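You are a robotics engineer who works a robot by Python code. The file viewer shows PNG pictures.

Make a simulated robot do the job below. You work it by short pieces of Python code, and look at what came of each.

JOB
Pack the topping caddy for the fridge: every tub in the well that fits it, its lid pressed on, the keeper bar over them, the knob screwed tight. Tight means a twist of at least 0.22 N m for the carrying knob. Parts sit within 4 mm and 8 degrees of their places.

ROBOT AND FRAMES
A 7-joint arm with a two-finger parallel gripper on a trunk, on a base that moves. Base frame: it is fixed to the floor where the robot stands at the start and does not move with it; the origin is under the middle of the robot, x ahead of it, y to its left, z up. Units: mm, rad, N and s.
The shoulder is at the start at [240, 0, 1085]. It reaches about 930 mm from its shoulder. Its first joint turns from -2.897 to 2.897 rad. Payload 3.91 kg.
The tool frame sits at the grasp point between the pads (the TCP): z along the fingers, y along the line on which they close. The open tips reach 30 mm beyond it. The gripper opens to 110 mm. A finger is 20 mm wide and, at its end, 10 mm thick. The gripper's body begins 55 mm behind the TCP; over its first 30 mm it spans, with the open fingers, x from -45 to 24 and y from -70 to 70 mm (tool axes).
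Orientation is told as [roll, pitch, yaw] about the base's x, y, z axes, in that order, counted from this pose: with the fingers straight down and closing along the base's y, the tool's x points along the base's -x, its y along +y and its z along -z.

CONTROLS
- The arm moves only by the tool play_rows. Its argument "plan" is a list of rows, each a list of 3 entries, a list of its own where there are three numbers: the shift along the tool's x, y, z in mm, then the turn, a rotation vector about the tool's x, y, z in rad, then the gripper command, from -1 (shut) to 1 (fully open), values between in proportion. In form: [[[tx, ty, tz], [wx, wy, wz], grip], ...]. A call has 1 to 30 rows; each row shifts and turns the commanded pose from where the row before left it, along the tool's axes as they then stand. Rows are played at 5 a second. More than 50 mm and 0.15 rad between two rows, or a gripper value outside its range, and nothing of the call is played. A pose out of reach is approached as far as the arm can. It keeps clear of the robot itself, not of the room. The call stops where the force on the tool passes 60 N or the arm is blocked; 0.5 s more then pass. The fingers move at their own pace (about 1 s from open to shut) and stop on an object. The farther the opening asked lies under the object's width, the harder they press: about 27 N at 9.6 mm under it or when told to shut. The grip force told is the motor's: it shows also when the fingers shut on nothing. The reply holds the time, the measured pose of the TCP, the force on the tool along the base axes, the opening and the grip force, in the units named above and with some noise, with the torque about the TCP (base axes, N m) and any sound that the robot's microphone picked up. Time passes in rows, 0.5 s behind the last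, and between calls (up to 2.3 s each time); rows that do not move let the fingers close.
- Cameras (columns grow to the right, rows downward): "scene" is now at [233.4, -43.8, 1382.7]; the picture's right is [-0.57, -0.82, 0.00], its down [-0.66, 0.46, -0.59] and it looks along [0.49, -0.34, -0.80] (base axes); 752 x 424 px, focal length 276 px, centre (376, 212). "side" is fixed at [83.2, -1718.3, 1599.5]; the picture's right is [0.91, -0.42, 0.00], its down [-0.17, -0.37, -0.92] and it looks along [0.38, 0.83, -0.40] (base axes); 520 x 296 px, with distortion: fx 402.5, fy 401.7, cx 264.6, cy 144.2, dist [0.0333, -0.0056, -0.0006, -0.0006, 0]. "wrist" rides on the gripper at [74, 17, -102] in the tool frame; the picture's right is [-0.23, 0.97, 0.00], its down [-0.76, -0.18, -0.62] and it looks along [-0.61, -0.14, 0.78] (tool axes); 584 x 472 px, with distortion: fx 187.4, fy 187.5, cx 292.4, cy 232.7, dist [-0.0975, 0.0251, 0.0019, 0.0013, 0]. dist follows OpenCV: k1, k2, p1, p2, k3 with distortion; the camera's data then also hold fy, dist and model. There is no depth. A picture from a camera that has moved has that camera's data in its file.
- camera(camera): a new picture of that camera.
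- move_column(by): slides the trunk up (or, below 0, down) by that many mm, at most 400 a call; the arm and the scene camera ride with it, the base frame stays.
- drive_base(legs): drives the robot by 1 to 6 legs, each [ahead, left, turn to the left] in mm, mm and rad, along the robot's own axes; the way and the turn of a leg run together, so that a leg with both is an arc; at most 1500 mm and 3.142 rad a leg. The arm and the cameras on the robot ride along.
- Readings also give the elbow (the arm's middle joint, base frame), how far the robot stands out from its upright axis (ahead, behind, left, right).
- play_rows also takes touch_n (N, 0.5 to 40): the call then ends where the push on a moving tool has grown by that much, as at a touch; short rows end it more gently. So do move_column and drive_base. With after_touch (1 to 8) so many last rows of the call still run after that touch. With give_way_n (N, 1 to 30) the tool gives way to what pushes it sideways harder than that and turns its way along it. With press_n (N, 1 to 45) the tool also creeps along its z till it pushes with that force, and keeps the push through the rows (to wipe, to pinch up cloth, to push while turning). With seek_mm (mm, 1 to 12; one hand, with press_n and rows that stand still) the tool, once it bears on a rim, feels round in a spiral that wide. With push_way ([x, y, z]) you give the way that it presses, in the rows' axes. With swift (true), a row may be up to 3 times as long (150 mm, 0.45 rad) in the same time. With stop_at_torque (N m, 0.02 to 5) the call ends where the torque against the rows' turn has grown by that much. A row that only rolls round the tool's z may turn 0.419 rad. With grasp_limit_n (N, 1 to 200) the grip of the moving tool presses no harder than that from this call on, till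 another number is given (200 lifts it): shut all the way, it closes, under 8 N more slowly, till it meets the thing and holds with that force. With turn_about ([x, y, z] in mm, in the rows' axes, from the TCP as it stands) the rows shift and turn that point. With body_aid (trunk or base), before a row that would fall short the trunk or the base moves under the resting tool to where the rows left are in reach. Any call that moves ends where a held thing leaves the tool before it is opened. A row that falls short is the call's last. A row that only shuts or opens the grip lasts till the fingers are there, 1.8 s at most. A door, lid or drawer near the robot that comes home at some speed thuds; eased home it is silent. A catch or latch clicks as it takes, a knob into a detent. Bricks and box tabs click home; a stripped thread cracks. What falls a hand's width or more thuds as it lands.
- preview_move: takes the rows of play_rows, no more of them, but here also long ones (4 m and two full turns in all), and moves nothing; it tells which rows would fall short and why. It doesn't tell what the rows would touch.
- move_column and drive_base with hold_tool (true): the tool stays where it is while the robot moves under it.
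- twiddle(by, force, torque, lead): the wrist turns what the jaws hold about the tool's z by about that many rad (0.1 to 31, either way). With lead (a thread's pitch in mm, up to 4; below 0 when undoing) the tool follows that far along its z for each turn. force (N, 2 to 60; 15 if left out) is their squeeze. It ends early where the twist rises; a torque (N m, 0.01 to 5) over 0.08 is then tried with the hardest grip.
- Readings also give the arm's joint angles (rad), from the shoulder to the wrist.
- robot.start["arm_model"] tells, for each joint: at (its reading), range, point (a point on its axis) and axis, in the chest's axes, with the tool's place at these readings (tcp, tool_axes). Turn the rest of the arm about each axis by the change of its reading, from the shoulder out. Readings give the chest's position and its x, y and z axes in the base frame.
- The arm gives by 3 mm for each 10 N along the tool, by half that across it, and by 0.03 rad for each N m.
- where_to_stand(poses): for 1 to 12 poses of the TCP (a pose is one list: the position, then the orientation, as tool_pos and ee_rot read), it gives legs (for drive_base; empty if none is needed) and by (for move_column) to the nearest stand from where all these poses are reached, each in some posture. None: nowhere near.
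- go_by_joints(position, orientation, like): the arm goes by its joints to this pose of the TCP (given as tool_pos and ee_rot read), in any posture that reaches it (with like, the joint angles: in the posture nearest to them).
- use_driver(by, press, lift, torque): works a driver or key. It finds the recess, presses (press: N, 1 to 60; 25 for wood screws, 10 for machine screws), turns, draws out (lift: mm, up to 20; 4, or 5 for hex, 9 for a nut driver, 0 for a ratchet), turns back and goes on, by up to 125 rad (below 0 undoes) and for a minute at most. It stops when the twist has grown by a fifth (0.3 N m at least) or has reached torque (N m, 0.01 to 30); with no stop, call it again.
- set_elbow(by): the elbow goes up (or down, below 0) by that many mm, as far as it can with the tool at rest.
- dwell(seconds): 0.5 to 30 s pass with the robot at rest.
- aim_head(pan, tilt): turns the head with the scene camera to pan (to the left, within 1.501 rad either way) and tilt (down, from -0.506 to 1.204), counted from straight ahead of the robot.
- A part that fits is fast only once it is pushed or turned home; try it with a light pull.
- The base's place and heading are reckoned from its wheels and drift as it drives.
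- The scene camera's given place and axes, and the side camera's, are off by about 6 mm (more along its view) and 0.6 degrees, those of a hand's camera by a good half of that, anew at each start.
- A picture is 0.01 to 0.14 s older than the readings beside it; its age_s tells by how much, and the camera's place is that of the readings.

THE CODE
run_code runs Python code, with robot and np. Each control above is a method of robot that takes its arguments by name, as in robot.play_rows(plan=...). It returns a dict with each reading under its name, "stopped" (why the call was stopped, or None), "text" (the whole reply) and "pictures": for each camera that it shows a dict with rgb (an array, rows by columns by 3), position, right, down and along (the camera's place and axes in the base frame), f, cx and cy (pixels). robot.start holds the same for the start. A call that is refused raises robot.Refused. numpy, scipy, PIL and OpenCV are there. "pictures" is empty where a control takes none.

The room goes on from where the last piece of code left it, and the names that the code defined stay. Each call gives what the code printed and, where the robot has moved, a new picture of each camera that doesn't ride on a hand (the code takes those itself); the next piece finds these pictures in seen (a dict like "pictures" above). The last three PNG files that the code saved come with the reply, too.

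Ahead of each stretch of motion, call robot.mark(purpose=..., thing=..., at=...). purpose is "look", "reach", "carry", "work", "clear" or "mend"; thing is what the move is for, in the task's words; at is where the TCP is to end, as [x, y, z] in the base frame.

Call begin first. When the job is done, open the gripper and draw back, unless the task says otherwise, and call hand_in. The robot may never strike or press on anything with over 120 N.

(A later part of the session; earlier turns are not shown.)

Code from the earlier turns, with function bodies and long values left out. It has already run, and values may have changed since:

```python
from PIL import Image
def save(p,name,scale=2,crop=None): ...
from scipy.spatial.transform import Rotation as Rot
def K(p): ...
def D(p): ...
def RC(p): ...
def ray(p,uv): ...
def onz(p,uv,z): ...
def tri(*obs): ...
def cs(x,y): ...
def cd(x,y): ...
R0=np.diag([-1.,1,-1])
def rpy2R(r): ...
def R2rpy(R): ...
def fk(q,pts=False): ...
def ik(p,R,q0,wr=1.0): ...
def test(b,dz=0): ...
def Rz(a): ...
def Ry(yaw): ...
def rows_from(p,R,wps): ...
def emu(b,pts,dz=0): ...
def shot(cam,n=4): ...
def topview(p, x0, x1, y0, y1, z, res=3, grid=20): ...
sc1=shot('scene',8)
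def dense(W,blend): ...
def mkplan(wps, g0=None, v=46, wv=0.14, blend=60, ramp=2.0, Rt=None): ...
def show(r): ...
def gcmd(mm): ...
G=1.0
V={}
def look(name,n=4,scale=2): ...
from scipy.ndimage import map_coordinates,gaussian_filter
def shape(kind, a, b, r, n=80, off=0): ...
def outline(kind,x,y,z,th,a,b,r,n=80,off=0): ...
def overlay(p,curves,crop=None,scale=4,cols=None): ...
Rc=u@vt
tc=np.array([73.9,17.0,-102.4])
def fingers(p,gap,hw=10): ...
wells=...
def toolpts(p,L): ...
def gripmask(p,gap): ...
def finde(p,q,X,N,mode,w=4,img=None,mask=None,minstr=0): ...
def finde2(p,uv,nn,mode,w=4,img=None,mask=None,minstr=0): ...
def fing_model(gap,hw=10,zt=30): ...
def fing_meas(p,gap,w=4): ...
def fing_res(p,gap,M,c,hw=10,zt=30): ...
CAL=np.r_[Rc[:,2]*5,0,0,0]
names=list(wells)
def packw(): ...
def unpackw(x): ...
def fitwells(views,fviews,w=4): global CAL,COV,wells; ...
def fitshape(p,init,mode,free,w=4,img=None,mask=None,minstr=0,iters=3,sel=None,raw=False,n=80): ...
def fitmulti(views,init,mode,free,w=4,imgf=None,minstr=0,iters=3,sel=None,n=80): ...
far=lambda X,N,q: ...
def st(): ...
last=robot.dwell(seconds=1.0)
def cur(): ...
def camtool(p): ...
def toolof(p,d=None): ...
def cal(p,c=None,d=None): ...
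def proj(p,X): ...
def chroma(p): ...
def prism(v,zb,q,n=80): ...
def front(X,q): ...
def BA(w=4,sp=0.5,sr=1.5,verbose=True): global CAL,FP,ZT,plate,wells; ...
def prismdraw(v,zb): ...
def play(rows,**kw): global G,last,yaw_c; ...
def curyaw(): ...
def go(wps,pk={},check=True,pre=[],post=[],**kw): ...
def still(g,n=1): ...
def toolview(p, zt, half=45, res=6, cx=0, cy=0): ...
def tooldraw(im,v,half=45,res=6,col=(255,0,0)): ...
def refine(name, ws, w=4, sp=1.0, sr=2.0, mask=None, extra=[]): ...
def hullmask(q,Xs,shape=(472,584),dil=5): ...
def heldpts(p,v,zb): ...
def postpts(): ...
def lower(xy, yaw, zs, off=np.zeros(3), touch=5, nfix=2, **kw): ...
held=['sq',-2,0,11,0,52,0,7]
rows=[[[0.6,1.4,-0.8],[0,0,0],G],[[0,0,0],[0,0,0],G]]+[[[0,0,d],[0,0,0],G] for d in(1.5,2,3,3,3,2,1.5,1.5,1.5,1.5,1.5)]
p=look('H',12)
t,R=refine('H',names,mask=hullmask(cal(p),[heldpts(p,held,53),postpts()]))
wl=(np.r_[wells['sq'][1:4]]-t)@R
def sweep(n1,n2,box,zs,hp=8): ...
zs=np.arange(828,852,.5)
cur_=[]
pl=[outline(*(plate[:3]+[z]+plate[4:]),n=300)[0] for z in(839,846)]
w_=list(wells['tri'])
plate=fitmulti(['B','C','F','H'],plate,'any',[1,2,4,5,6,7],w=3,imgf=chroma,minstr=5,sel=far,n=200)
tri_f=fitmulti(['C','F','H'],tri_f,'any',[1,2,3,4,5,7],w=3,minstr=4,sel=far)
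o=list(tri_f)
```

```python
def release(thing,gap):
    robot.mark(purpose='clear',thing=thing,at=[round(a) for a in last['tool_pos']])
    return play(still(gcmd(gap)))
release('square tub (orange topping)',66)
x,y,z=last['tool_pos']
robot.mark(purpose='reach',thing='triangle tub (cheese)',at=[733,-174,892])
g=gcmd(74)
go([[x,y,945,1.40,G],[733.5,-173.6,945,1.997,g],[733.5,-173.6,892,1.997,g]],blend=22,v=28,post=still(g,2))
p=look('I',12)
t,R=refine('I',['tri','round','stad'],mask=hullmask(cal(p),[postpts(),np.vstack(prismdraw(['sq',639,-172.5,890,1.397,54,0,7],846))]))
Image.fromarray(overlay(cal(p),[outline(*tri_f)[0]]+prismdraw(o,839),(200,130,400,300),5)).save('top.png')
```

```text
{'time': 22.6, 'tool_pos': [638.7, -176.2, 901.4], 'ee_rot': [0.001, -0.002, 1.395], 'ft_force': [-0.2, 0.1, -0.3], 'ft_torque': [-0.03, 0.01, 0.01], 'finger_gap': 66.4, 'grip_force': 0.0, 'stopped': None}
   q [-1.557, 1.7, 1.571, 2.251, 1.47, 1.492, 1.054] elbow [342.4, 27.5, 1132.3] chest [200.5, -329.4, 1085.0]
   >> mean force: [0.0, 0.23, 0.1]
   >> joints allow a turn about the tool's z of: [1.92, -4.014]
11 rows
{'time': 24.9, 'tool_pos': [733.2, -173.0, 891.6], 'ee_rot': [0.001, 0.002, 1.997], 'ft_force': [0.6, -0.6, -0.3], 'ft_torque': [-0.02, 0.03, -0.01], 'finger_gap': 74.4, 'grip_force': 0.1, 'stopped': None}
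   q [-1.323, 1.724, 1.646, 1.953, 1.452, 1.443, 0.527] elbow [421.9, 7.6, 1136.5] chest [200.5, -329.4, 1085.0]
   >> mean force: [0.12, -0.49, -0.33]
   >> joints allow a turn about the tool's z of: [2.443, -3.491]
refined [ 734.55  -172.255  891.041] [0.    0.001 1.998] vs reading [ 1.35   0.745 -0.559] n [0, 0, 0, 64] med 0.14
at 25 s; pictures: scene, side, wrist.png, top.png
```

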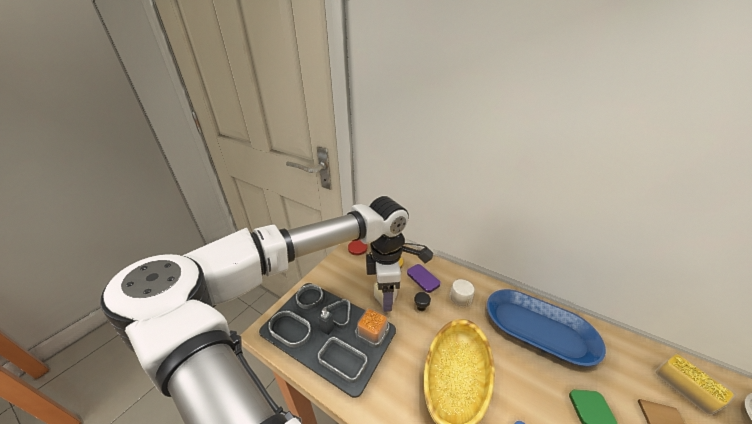

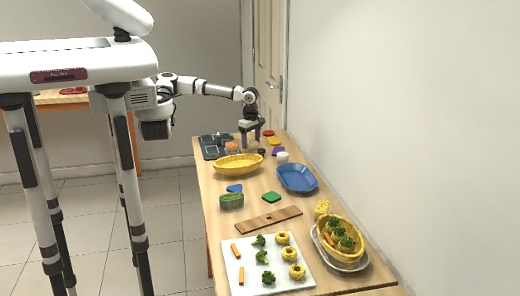

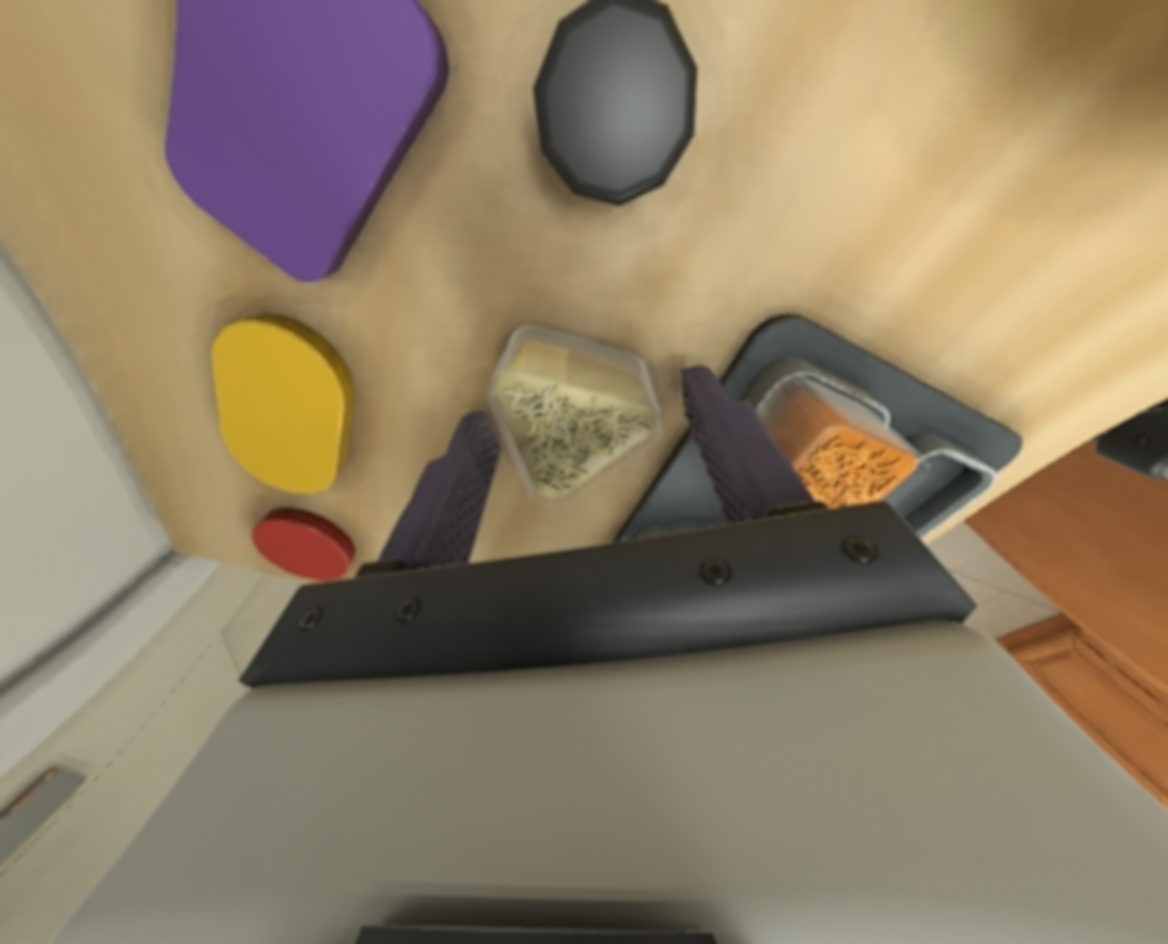

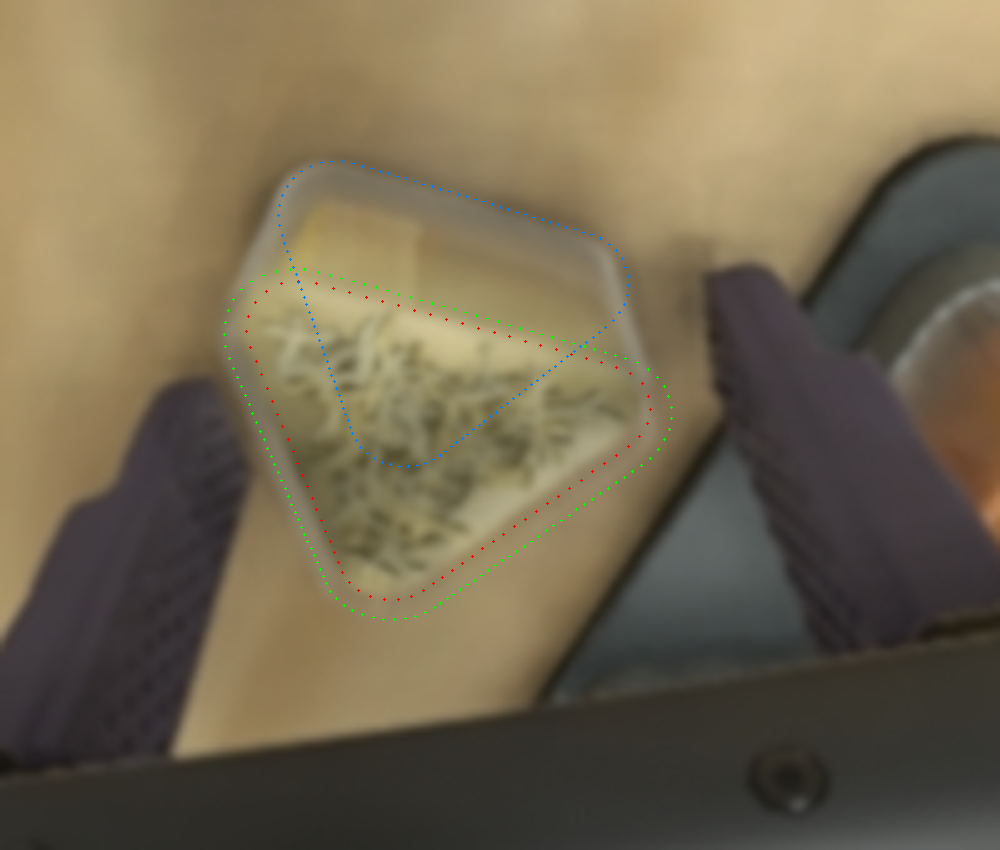

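```python
play(still(gcmd(40)))
p=look('J',14)
def asTool(p):
    # camera in a frame fixed to the tool: x ahead(-tool x), y = tool y, z up
    q={k:p[k] for k in('rgb','f','fy','cx','cy','dist')};M=R0@Rot.from_rotvec(CAL[3:]/1000).as_matrix()@Rc
    q['position']=R0@(tc+CAL[:3]);q['right'],q['down'],q['along']=M.T;return q
def fitheld(p,init,free,mode='any',img=None,w=4,minstr=3,sel=far,mask=None):
    v,e,c=fitshape(asTool(p),init,mode,free,w=w,img=img,minstr=minstr,sel=sel,raw=True,mask=mask)
    print('in hand (ahead,left,up,turn..)',np.array(v[1:]),round(e,2),c);return v
def drawheld(p,v,grow,ztop,zbot,crop=(215,135,375,280),scale=5):
    o=list(v);o[3]=ztop;k=1 if v[0]=='tri' else 2;o[5]+=grow*k;o[6]+=grow*k;o[7]+=grow
    return np.hstack([overlay(asTool(p),[],crop,scale),overlay(asTool(p),[outline(*v)[0]]+prismdraw(o,zbot),crop,scale)])
h=fitheld(p,['tri',0,-5.8,879-891,np.pi/2,19.06,0,7.5],[1,2,4],w=2.5,img=chroma(p),minstr=1)
Image.fromarray(drawheld(p,h,2.3,881-891,839-891)).save('top.png')
```

```text
{'time': 25.7, 'tool_pos': [733.2, -173.0, 891.7], 'ee_rot': [0.001, 0.002, 1.997], 'ft_force': [0.9, 0.3, 0.1], 'ft_torque': [0.0, -0.01, -0.02], 'finger_gap': 52.5, 'grip_force': 27.2, 'stopped': None}
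   q [-1.323, 1.724, 1.646, 1.953, 1.454, 1.443, 0.527] elbow [421.7, 8.0, 1135.7] chest [200.5, -329.4, 1085.0]
   >> mean force: [0.17, 0.03, 0.08]
   >> joints allow a turn about the tool's z of: [2.443, -3.491]
in hand (ahead,left,up,turn..) [ -2.487  -5.219 -12.      1.595  19.06    0.      7.5  ] 0.49 48
at 26 s; pictures: scene, side, wrist.png, top.png
```

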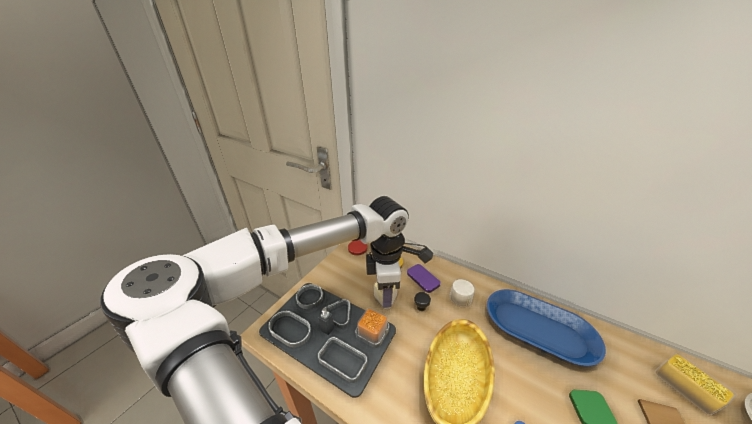

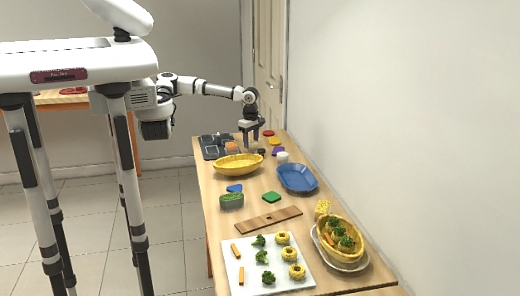

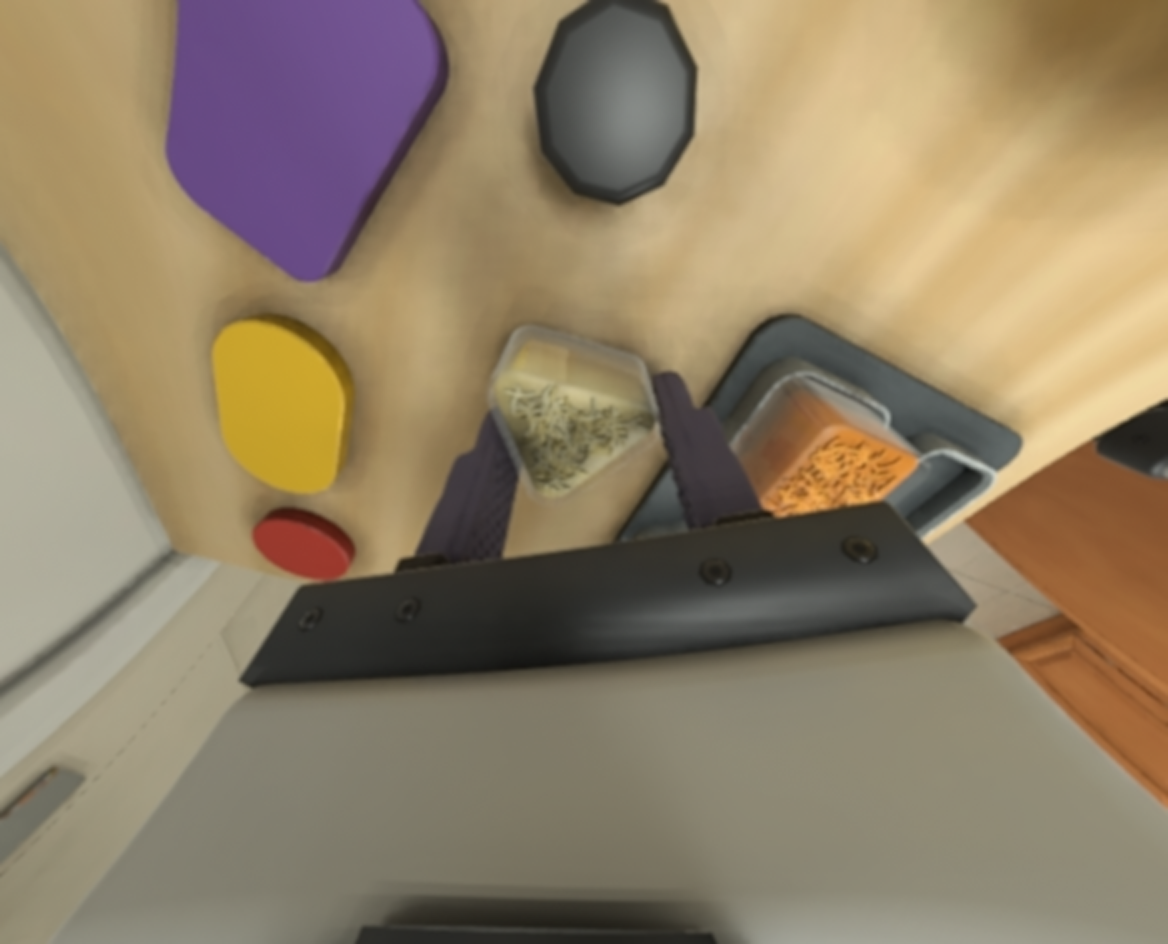

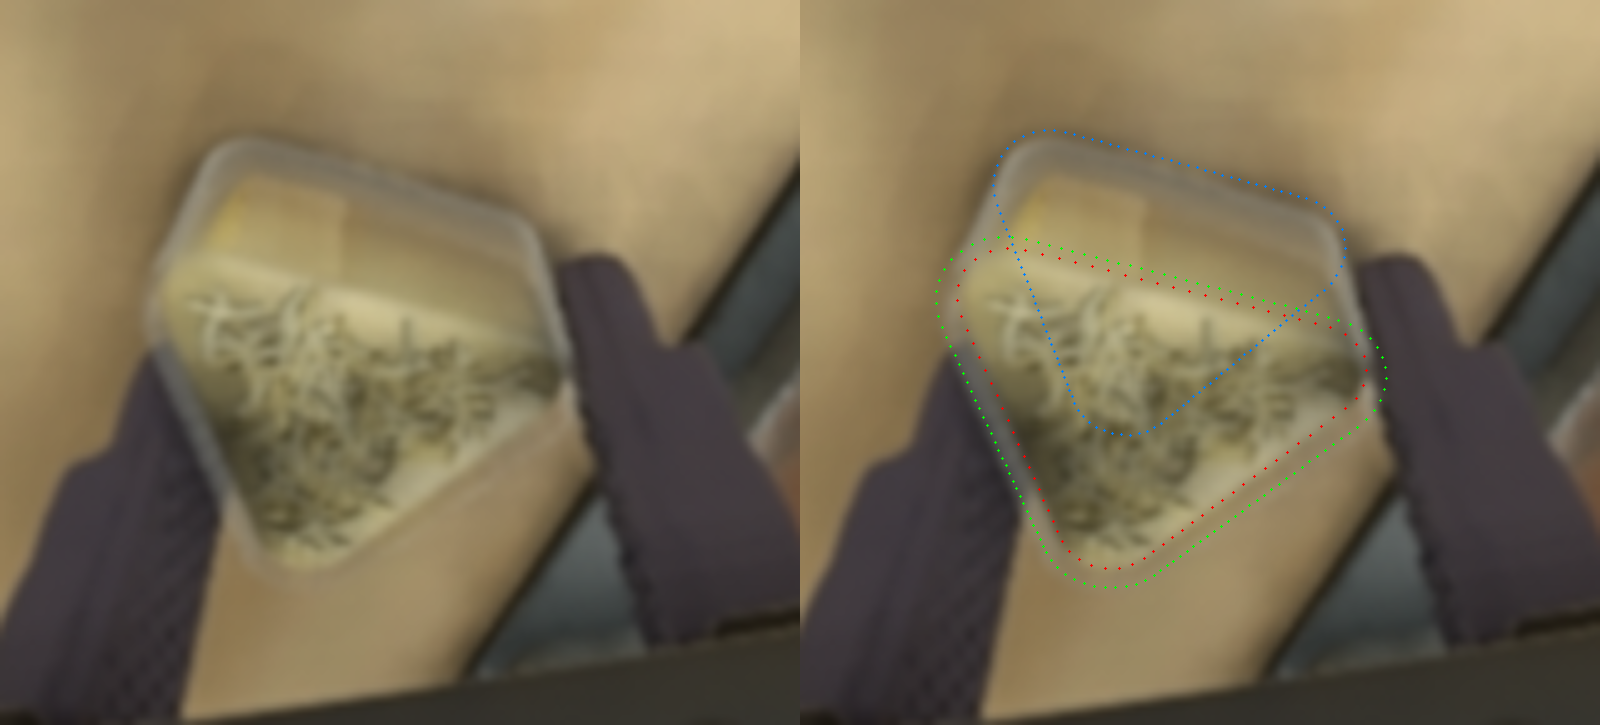

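```python
def tcp_for(xy,psi,off): return np.array(xy)-Rz(psi)[:2,:2]@np.array(off)
def heldW(p,h,ztop,zbot,grow=0):
    o=list(h);o[3]=ztop;k=1 if h[0]=='tri' else 2;o[5]+=grow*k;o[6]+=grow*k;o[7]+=grow
    return toolpts(p,np.vstack(prismdraw(o,zbot))@R0)
TUB={'sq':['sq',0,0,890,0,52,0,8.5],'tri':['tri',0,0,890,0,21.4,0,9.8],'round':['round',0,0,890,0,55,0,0],'stad':['stad',0,0,890,0,91.5,52.5,0],'rect':['rect',0,0,890,0,85.3,45.2,8.5]}
def tubpts(k,ztop=891):
    v=list(TUB[k]);v[1:3]=wells[k][1:3];v[4]=wells[k][4];v[3]=ztop;return np.vstack(prismdraw(v,860))
h=['tri',-1.0,-5.6,0,np.pi/2,21.4,0,9.8];psi=wells['tri'][4]+4*np.pi/3-np.pi/2
T=tcp_for(wells['tri'][1:3],psi,h[1:3]);print(T,psi)
robot.mark(purpose='carry',thing='triangle tub (cheese)',at=[round(T[0]),round(T[1]),899])
go([[733,-171,950,2.0,G],[T[0]+3,T[1],950,psi,G],[T[0],T[1],917,psi,G]],blend=35,v=32,ramp=2.5,post=still(G,2))
p=look('K',14)
t,R=refine('K',['tri','round','stad','rect'],mask=hullmask(cal(p),[postpts(),tubpts('sq'),heldW(p,h,-9,-52)]))
def welltool(p,k):
    t,R=toolof(p);a=((np.r_[wells[k][1:4]]-t)@R)@R0;print('well from hand (ahead,left,up)',a,'turn',wells[k][4]-R2rpy(R)[2]);return a
welltool(p,'tri')
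Image.fromarray(overlay(cal(p),[outline(*v)[0] for v in wells.values()]+[heldW(p,h,-9,-52)],(150,60,500,300),4)).save('top.png')
```

```text
[647.466 -87.126] 2.4443092635927517
10 rows
{'time': 27.8, 'tool_pos': [648.2, -85.3, 915.8], 'ee_rot': [-0.004, -0.004, 2.443], 'ft_force': [0.0, -0.3, -1.4], 'ft_torque': [0.0, 0.0, -0.02], 'finger_gap': 52.5, 'grip_force': 27.5, 'stopped': None}
   q [-1.653, 1.782, 1.599, 2.075, 1.401, 1.447, 0.288] elbow [307.9, 22.5, 1161.2] chest [200.5, -329.4, 1085.0]
   >> mean force: [0.05, -0.27, -1.06]
   >> joints allow a turn about the tool's z of: [2.618, -2.443]
refined [648.597 -85.269 915.396] [-0.003 -0.005  2.446] vs reading [ 0.397  0.031 -0.404] n [26, 24, 14, 37, 106] med 0.26
well from hand (ahead,left,up) [ -1.612  -3.302 -55.576] turn -2.6193251342528567
at 28 s; pictures: scene, side, wrist.png, top.png
```

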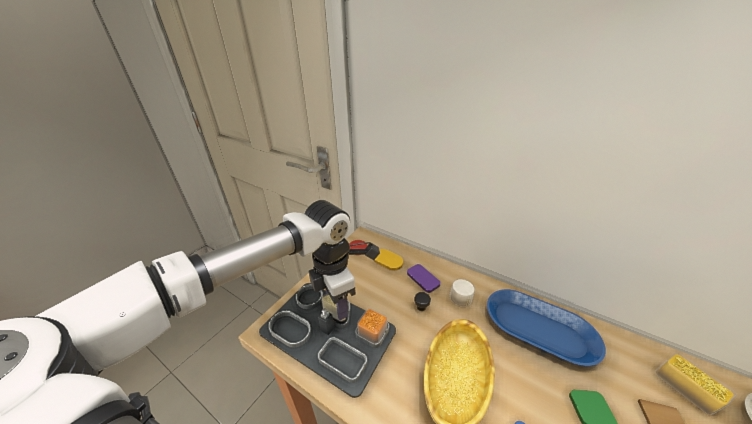

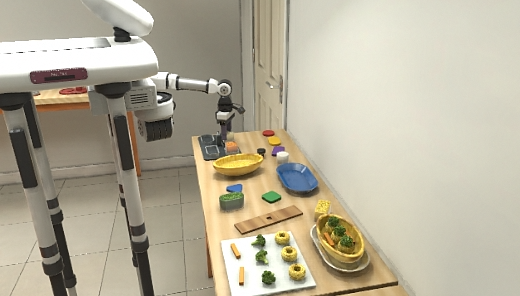

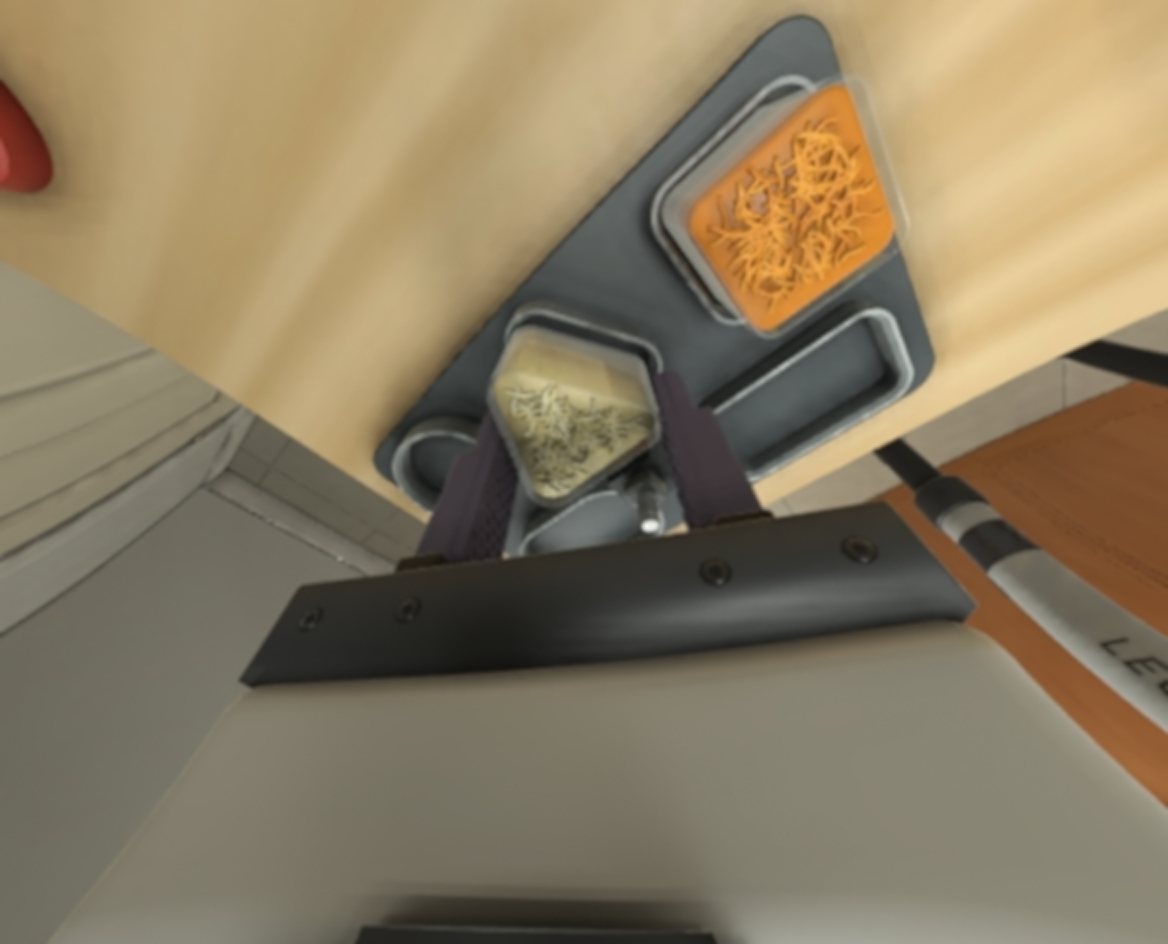

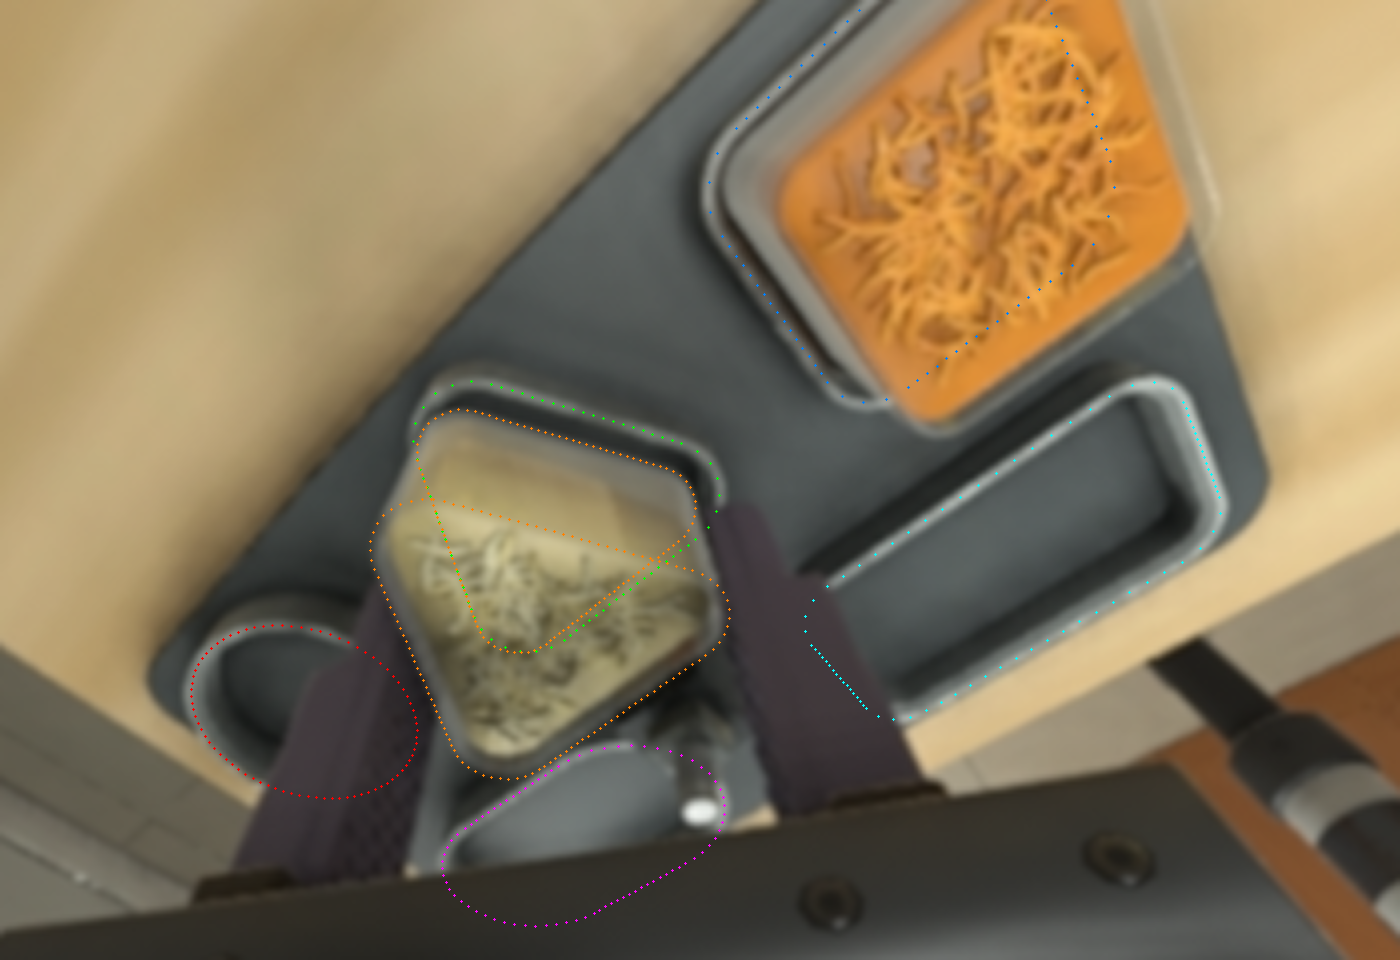

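```python
def insert(da,dl,dz,turn=0.,touch=8,first=0.5):
    rows=[[[-da*.6,dl*.6,first],[0,0,-turn*.6],G],[[-da*.4,dl*.4,first+.5],[0,0,-turn*.4],G]]+[[[0,0,d],[0,0,0],G] for d in dz]
    return play(rows,touch_n=touch)
r=insert(-0.6,2.2,[1.5,2,2.5,3,3,2,1.5,1.5,1.5,1.5,1.5,1.5])
p=look('L',12)
t,R=refine('L',['tri','round','stad','rect'],mask=hullmask(cal(p),[postpts(),tubpts('sq'),heldW(p,h,-9,-52)]));welltool(p,'tri')
```

```text
{'time': 30.7, 'tool_pos': [647.0, -86.4, 900.2], 'ee_rot': [-0.004, -0.003, 2.443], 'ft_force': [0.4, -0.2, -1.0], 'ft_torque': [0.0, -0.01, 0.02], 'finger_gap': 52.5, 'grip_force': 27.1, 'stopped': "stopped in row 12: the force on the tool changed by as much as was asked; the commanded pose now lies on the row's line, as far along as the tool got"}
   q [-1.653, 1.765, 1.63, 2.087, 1.433, 1.426, 0.276] elbow [305.3, 22.6, 1151.6] chest [200.5, -329.4, 1085.0]
   >> joints allow a turn about the tool's z of: [2.618, -2.967]
   >> stopped in row 12: the force on the tool changed by as much as was asked; the commanded pose now lies on the row's line, as far along as the tool got
refined [646.323 -87.456 899.532] [-0.004 -0.004  2.445] vs reading [-0.677 -1.056 -0.668] n [4, 26, 5, 47, 94] med 0.36
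well from hand (ahead,left,up) [ -1.825  -6.432 -39.729] turn -2.6188472441893307
at 31 s; pictures: scene, side, wrist.png
```

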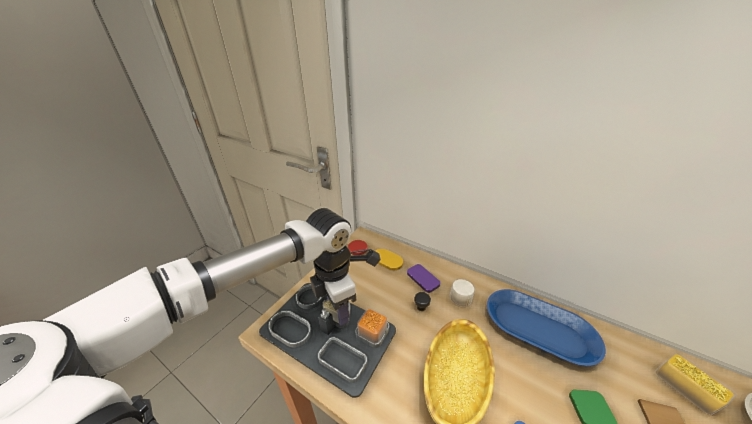

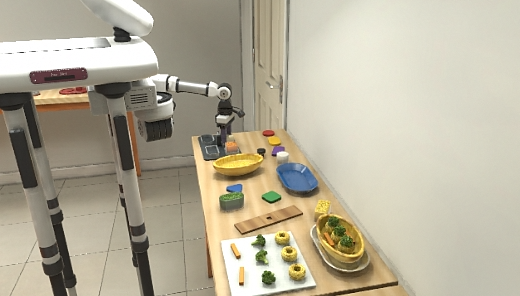

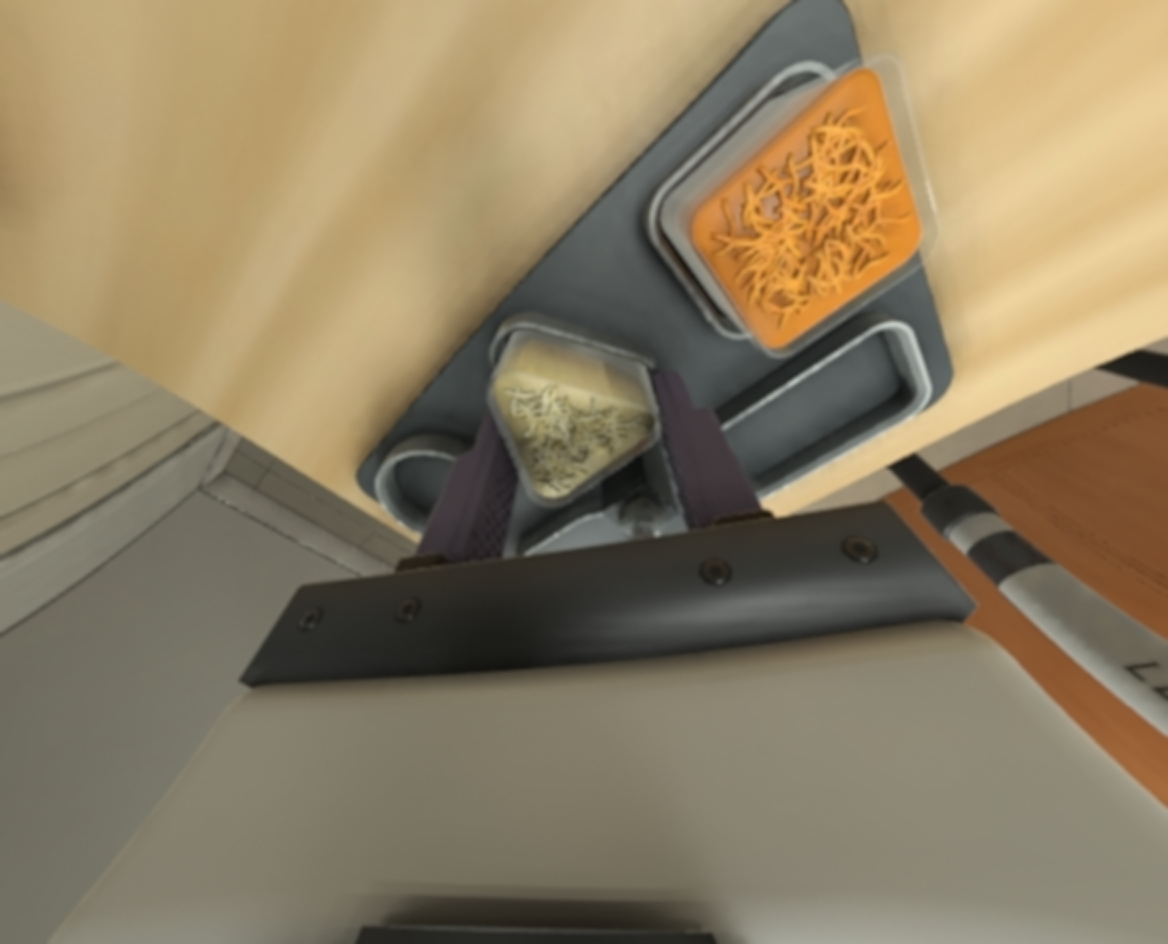

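```python
rd=fitmulti(['B'],['round',797,-350,879,0,51,0,0],'down',[1,2],w=7,minstr=3,sel=far)
rs=fitshape(sc1,['round',804,-345,880,0,51,0,0],'down',[1,2],w=4,minstr=3,raw=True,sel=far);print(rs)
o=list(rd);o[3]=882;o[5]=55
Image.fromarray(np.hstack([overlay(cal(V['B']),[outline(*rd)[0]]+prismdraw(o,839),(60,160,160,250),7),overlay(cal(V['F']),prismdraw(o,839),(0,30,100,120),7)])).save('top.png')
```

```text
round [ 804.494 -345.987  879.       0.      51.       0.       0.   ] rms 0.15 [42]
(['round', 816.1143653671462, -341.5153156038483, 880, 0, 51, 0, 0], np.float64(0.11713220593133716), 41)
at 31 s; pictures: top.png
```

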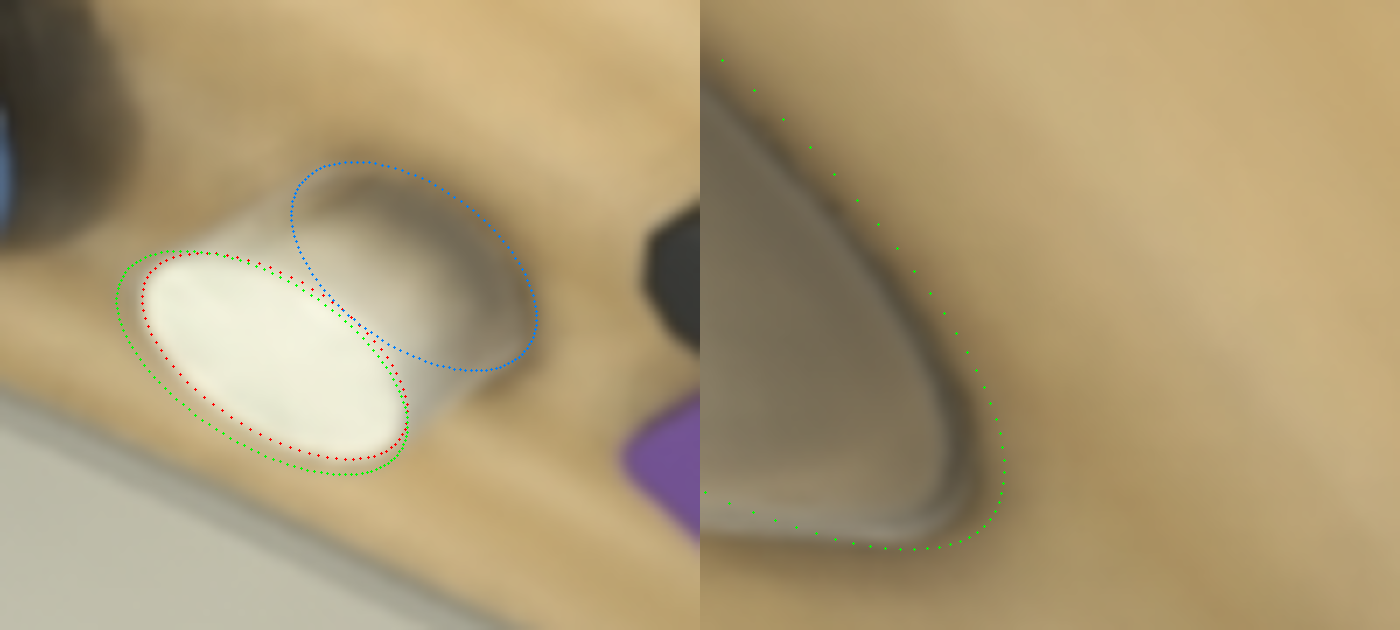

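```python
release('triangle tub (cheese)',64)
x,y,z=last['tool_pos']
robot.mark(purpose='reach',thing='round tub (white topping)',at=[805,-347,892])
g=gcmd(78)
go([[x,y,958,2.44,G],[805,-347,955,1.6,g],[805,-347,892,1.6,g]],blend=[25,35],v=42,post=still(g,2))
p=look('M',12)
h=fitheld(p,['round',0,0,879-last['tool_pos'][2],0,51,0,0],[1,2],mode='down',w=5)
Image.fromarray(drawheld(p,h,2.2,882-last['tool_pos'][2],839-last['tool_pos'][2])).save('top.png')
```

```text
{'time': 31.5, 'tool_pos': [647.0, -86.4, 900.2], 'ee_rot': [-0.004, -0.003, 2.443], 'ft_force': [-0.4, 0.0, 0.0], 'ft_torque': [0.01, -0.05, -0.05], 'finger_gap': 63.6, 'grip_force': 0.0, 'stopped': None}
   q [-1.653, 1.765, 1.63, 2.087, 1.433, 1.426, 0.276] elbow [305.3, 22.6, 1151.6] chest [200.5, -329.4, 1085.0]
   >> mean force: [-0.31, 0.25, 0.4]
   >> joints allow a turn about the tool's z of: [2.618, -2.967]
14 rows
{'time': 34.8, 'tool_pos': [805.7, -348.8, 894.0], 'ee_rot': [0.004, 0.003, 1.604], 'ft_force': [-0.1, -0.3, -0.4], 'ft_torque': [0.0, 0.03, 0.0], 'finger_gap': 77.8, 'grip_force': 0.1, 'stopped': None}
   q [-0.853, 1.724, 1.663, 1.784, 1.435, 1.447, 0.621] elbow [558.9, -85.9, 1137.6] chest [200.5, -329.4, 1085.0]
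   >> mean force: [0.05, 0.1, -0.16]
   >> joints allow a turn about the tool's z of: [2.269, -3.665]
in hand (ahead,left,up,turn..) [  2.566  -0.264 -15.      0.     51.      0.      0.   ] 1.01 44
at 35 s; pictures: scene, side, wrist.png, top.png
```

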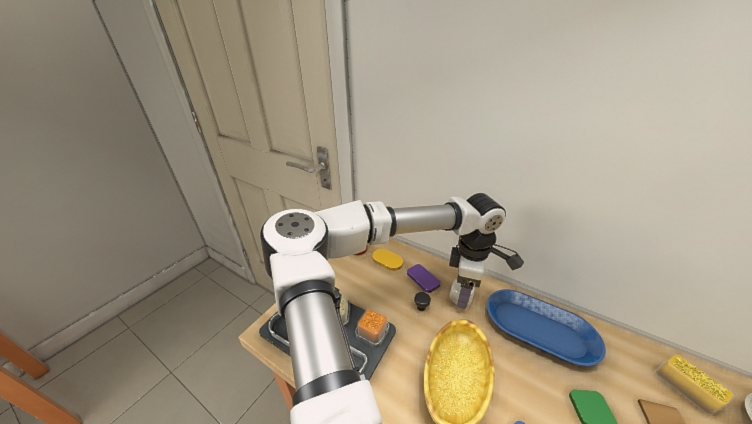

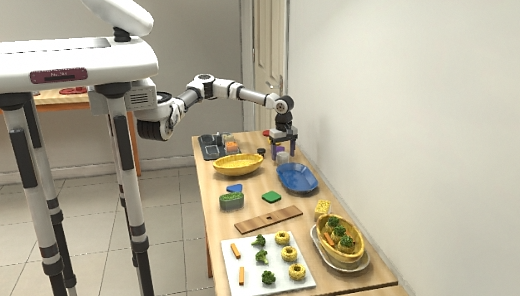

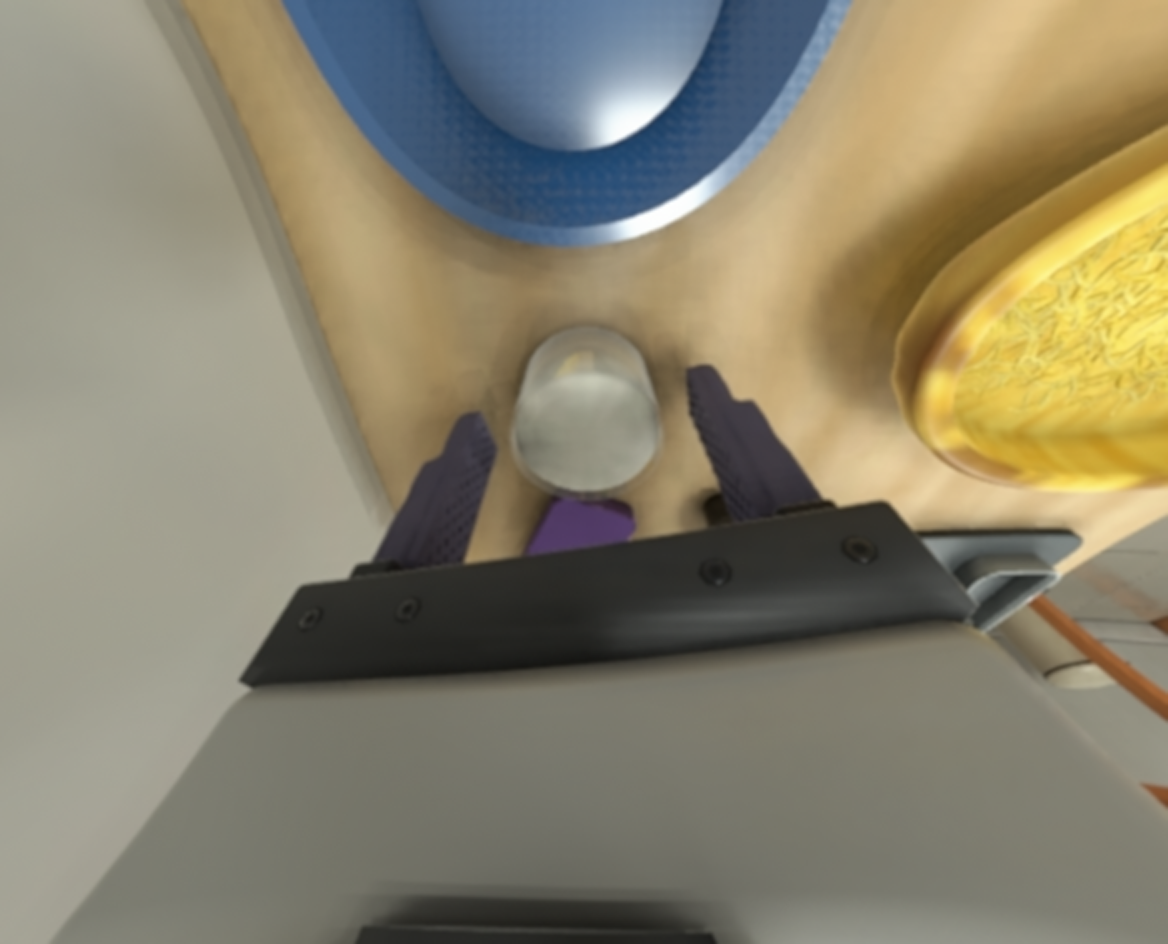

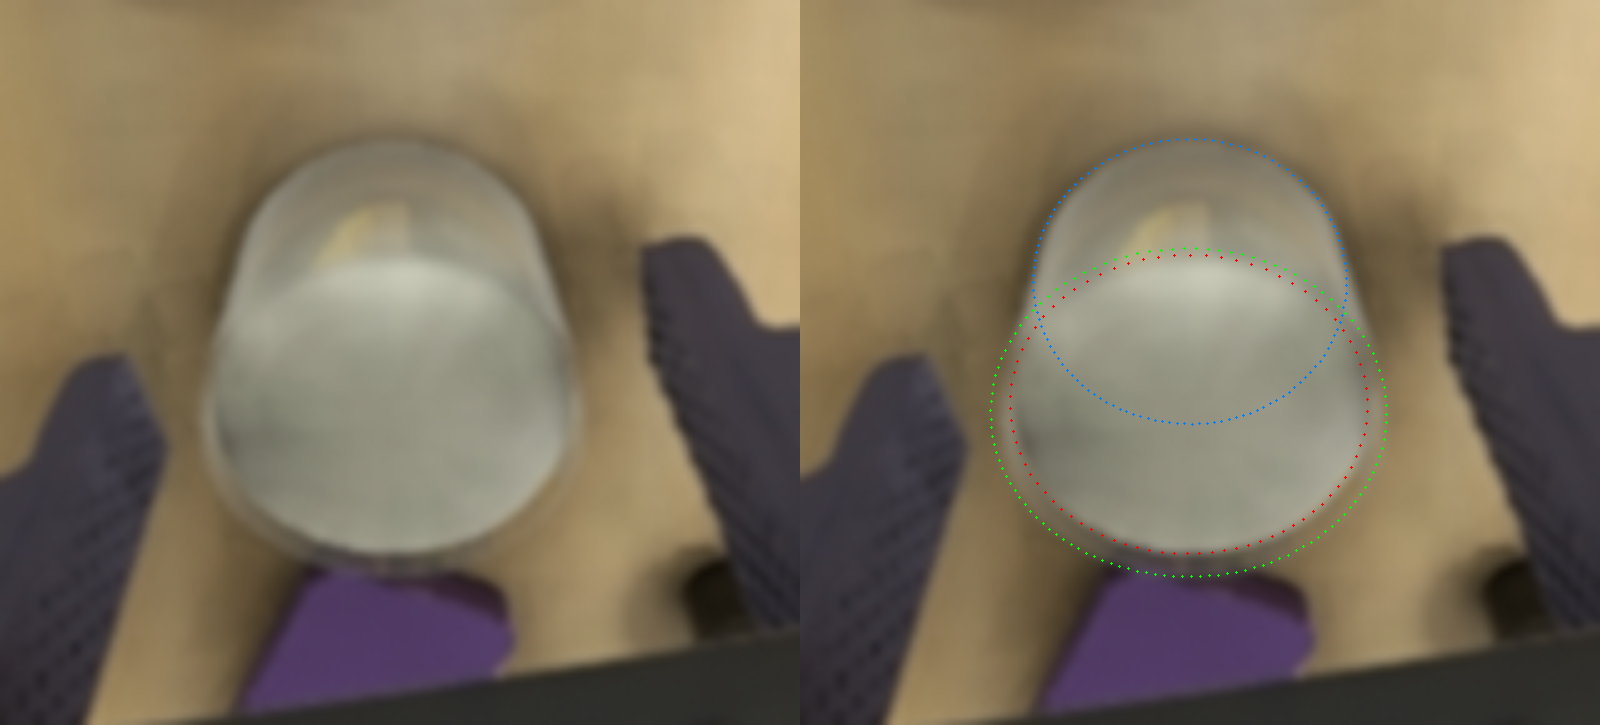

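```python
play(still(gcmd(42)))
z0=last['tool_pos'][2];p=look('N',12)
h=fitheld(p,['round',2.5,0,879-z0,0,50,0,0],[1,2],mode='down',w=3)
assert 50<last['finger_gap']<57
h=['round',2.5,0,0,0,54.5,0,0];psi=1.6
T=tcp_for(wells['round'][1:3],psi,h[1:3]);x,y,z=last['tool_pos']
robot.mark(purpose='carry',thing='round tub (white topping)',at=[round(T[0]),round(T[1]),902])
go([[x,y,962,psi,G],[735,-100,965,psi,G],[T[0],T[1],962,psi,G],[T[0],T[1],z0+27,psi,G]],blend=[45,100,30],v=44,ramp=3,post=still(G,2))
p=look('O',14)
t,R=refine('O',['round','stad','rect'],mask=hullmask(cal(p),[postpts(),tubpts('sq'),tubpts('tri'),heldW(p,h,882-z0,839-z0)]))
welltool(p,'round')
Image.fromarray(overlay(cal(p),[outline(*v)[0] for v in wells.values()]+[heldW(p,h,882-z0,839-z0)],(150,60,500,300),4)).save('top.png')
```

```text
{'time': 35.6, 'tool_pos': [805.7, -348.8, 894.1], 'ee_rot': [0.002, 0.003, 1.604], 'ft_force': [0.4, -0.6, 0.8], 'ft_torque': [-0.03, 0.02, 0.01], 'finger_gap': 52.7, 'grip_force': 26.7, 'stopped': None}
   q [-0.855, 1.724, 1.663, 1.785, 1.435, 1.447, 0.621] elbow [558.9, -85.9, 1137.6] chest [200.5, -329.4, 1085.0]
   >> mean force: [-0.08, -0.19, -0.06]
   >> joints allow a turn about the tool's z of: [2.269, -3.665]
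in hand (ahead,left,up,turn..) [  2.944   0.407 -15.1     0.     50.      0.      0.   ] 1.09 41
16 rows
{'time': 39.1, 'tool_pos': [670.5, 0.9, 917.1], 'ee_rot': [0.001, 0.006, 1.595], 'ft_force': [-1.0, -0.7, -1.2], 'ft_torque': [-0.01, 0.0, 0.04], 'finger_gap': 52.7, 'grip_force': 26.2, 'stopped': None}
   q [-1.639, 1.7, 1.576, 1.813, 1.442, 1.534, 1.374] elbow [310.7, 27.9, 1131.6] chest [200.5, -329.4, 1085.0]
   >> mean force: [0.03, -0.46, -0.97]
   >> joints allow a turn about the tool's z of: [1.571, -4.363]
refined [671.17    0.135 917.445] [0.002 0.004 1.597] vs reading [ 0.67  -0.765  0.345] n [5, 65, 14, 56] med 0.36
well from hand (ahead,left,up) [  4.255  -0.359 -57.608] turn -0.2001105842843116
at 39 s; pictures: scene, side, wrist.png, top.png
```

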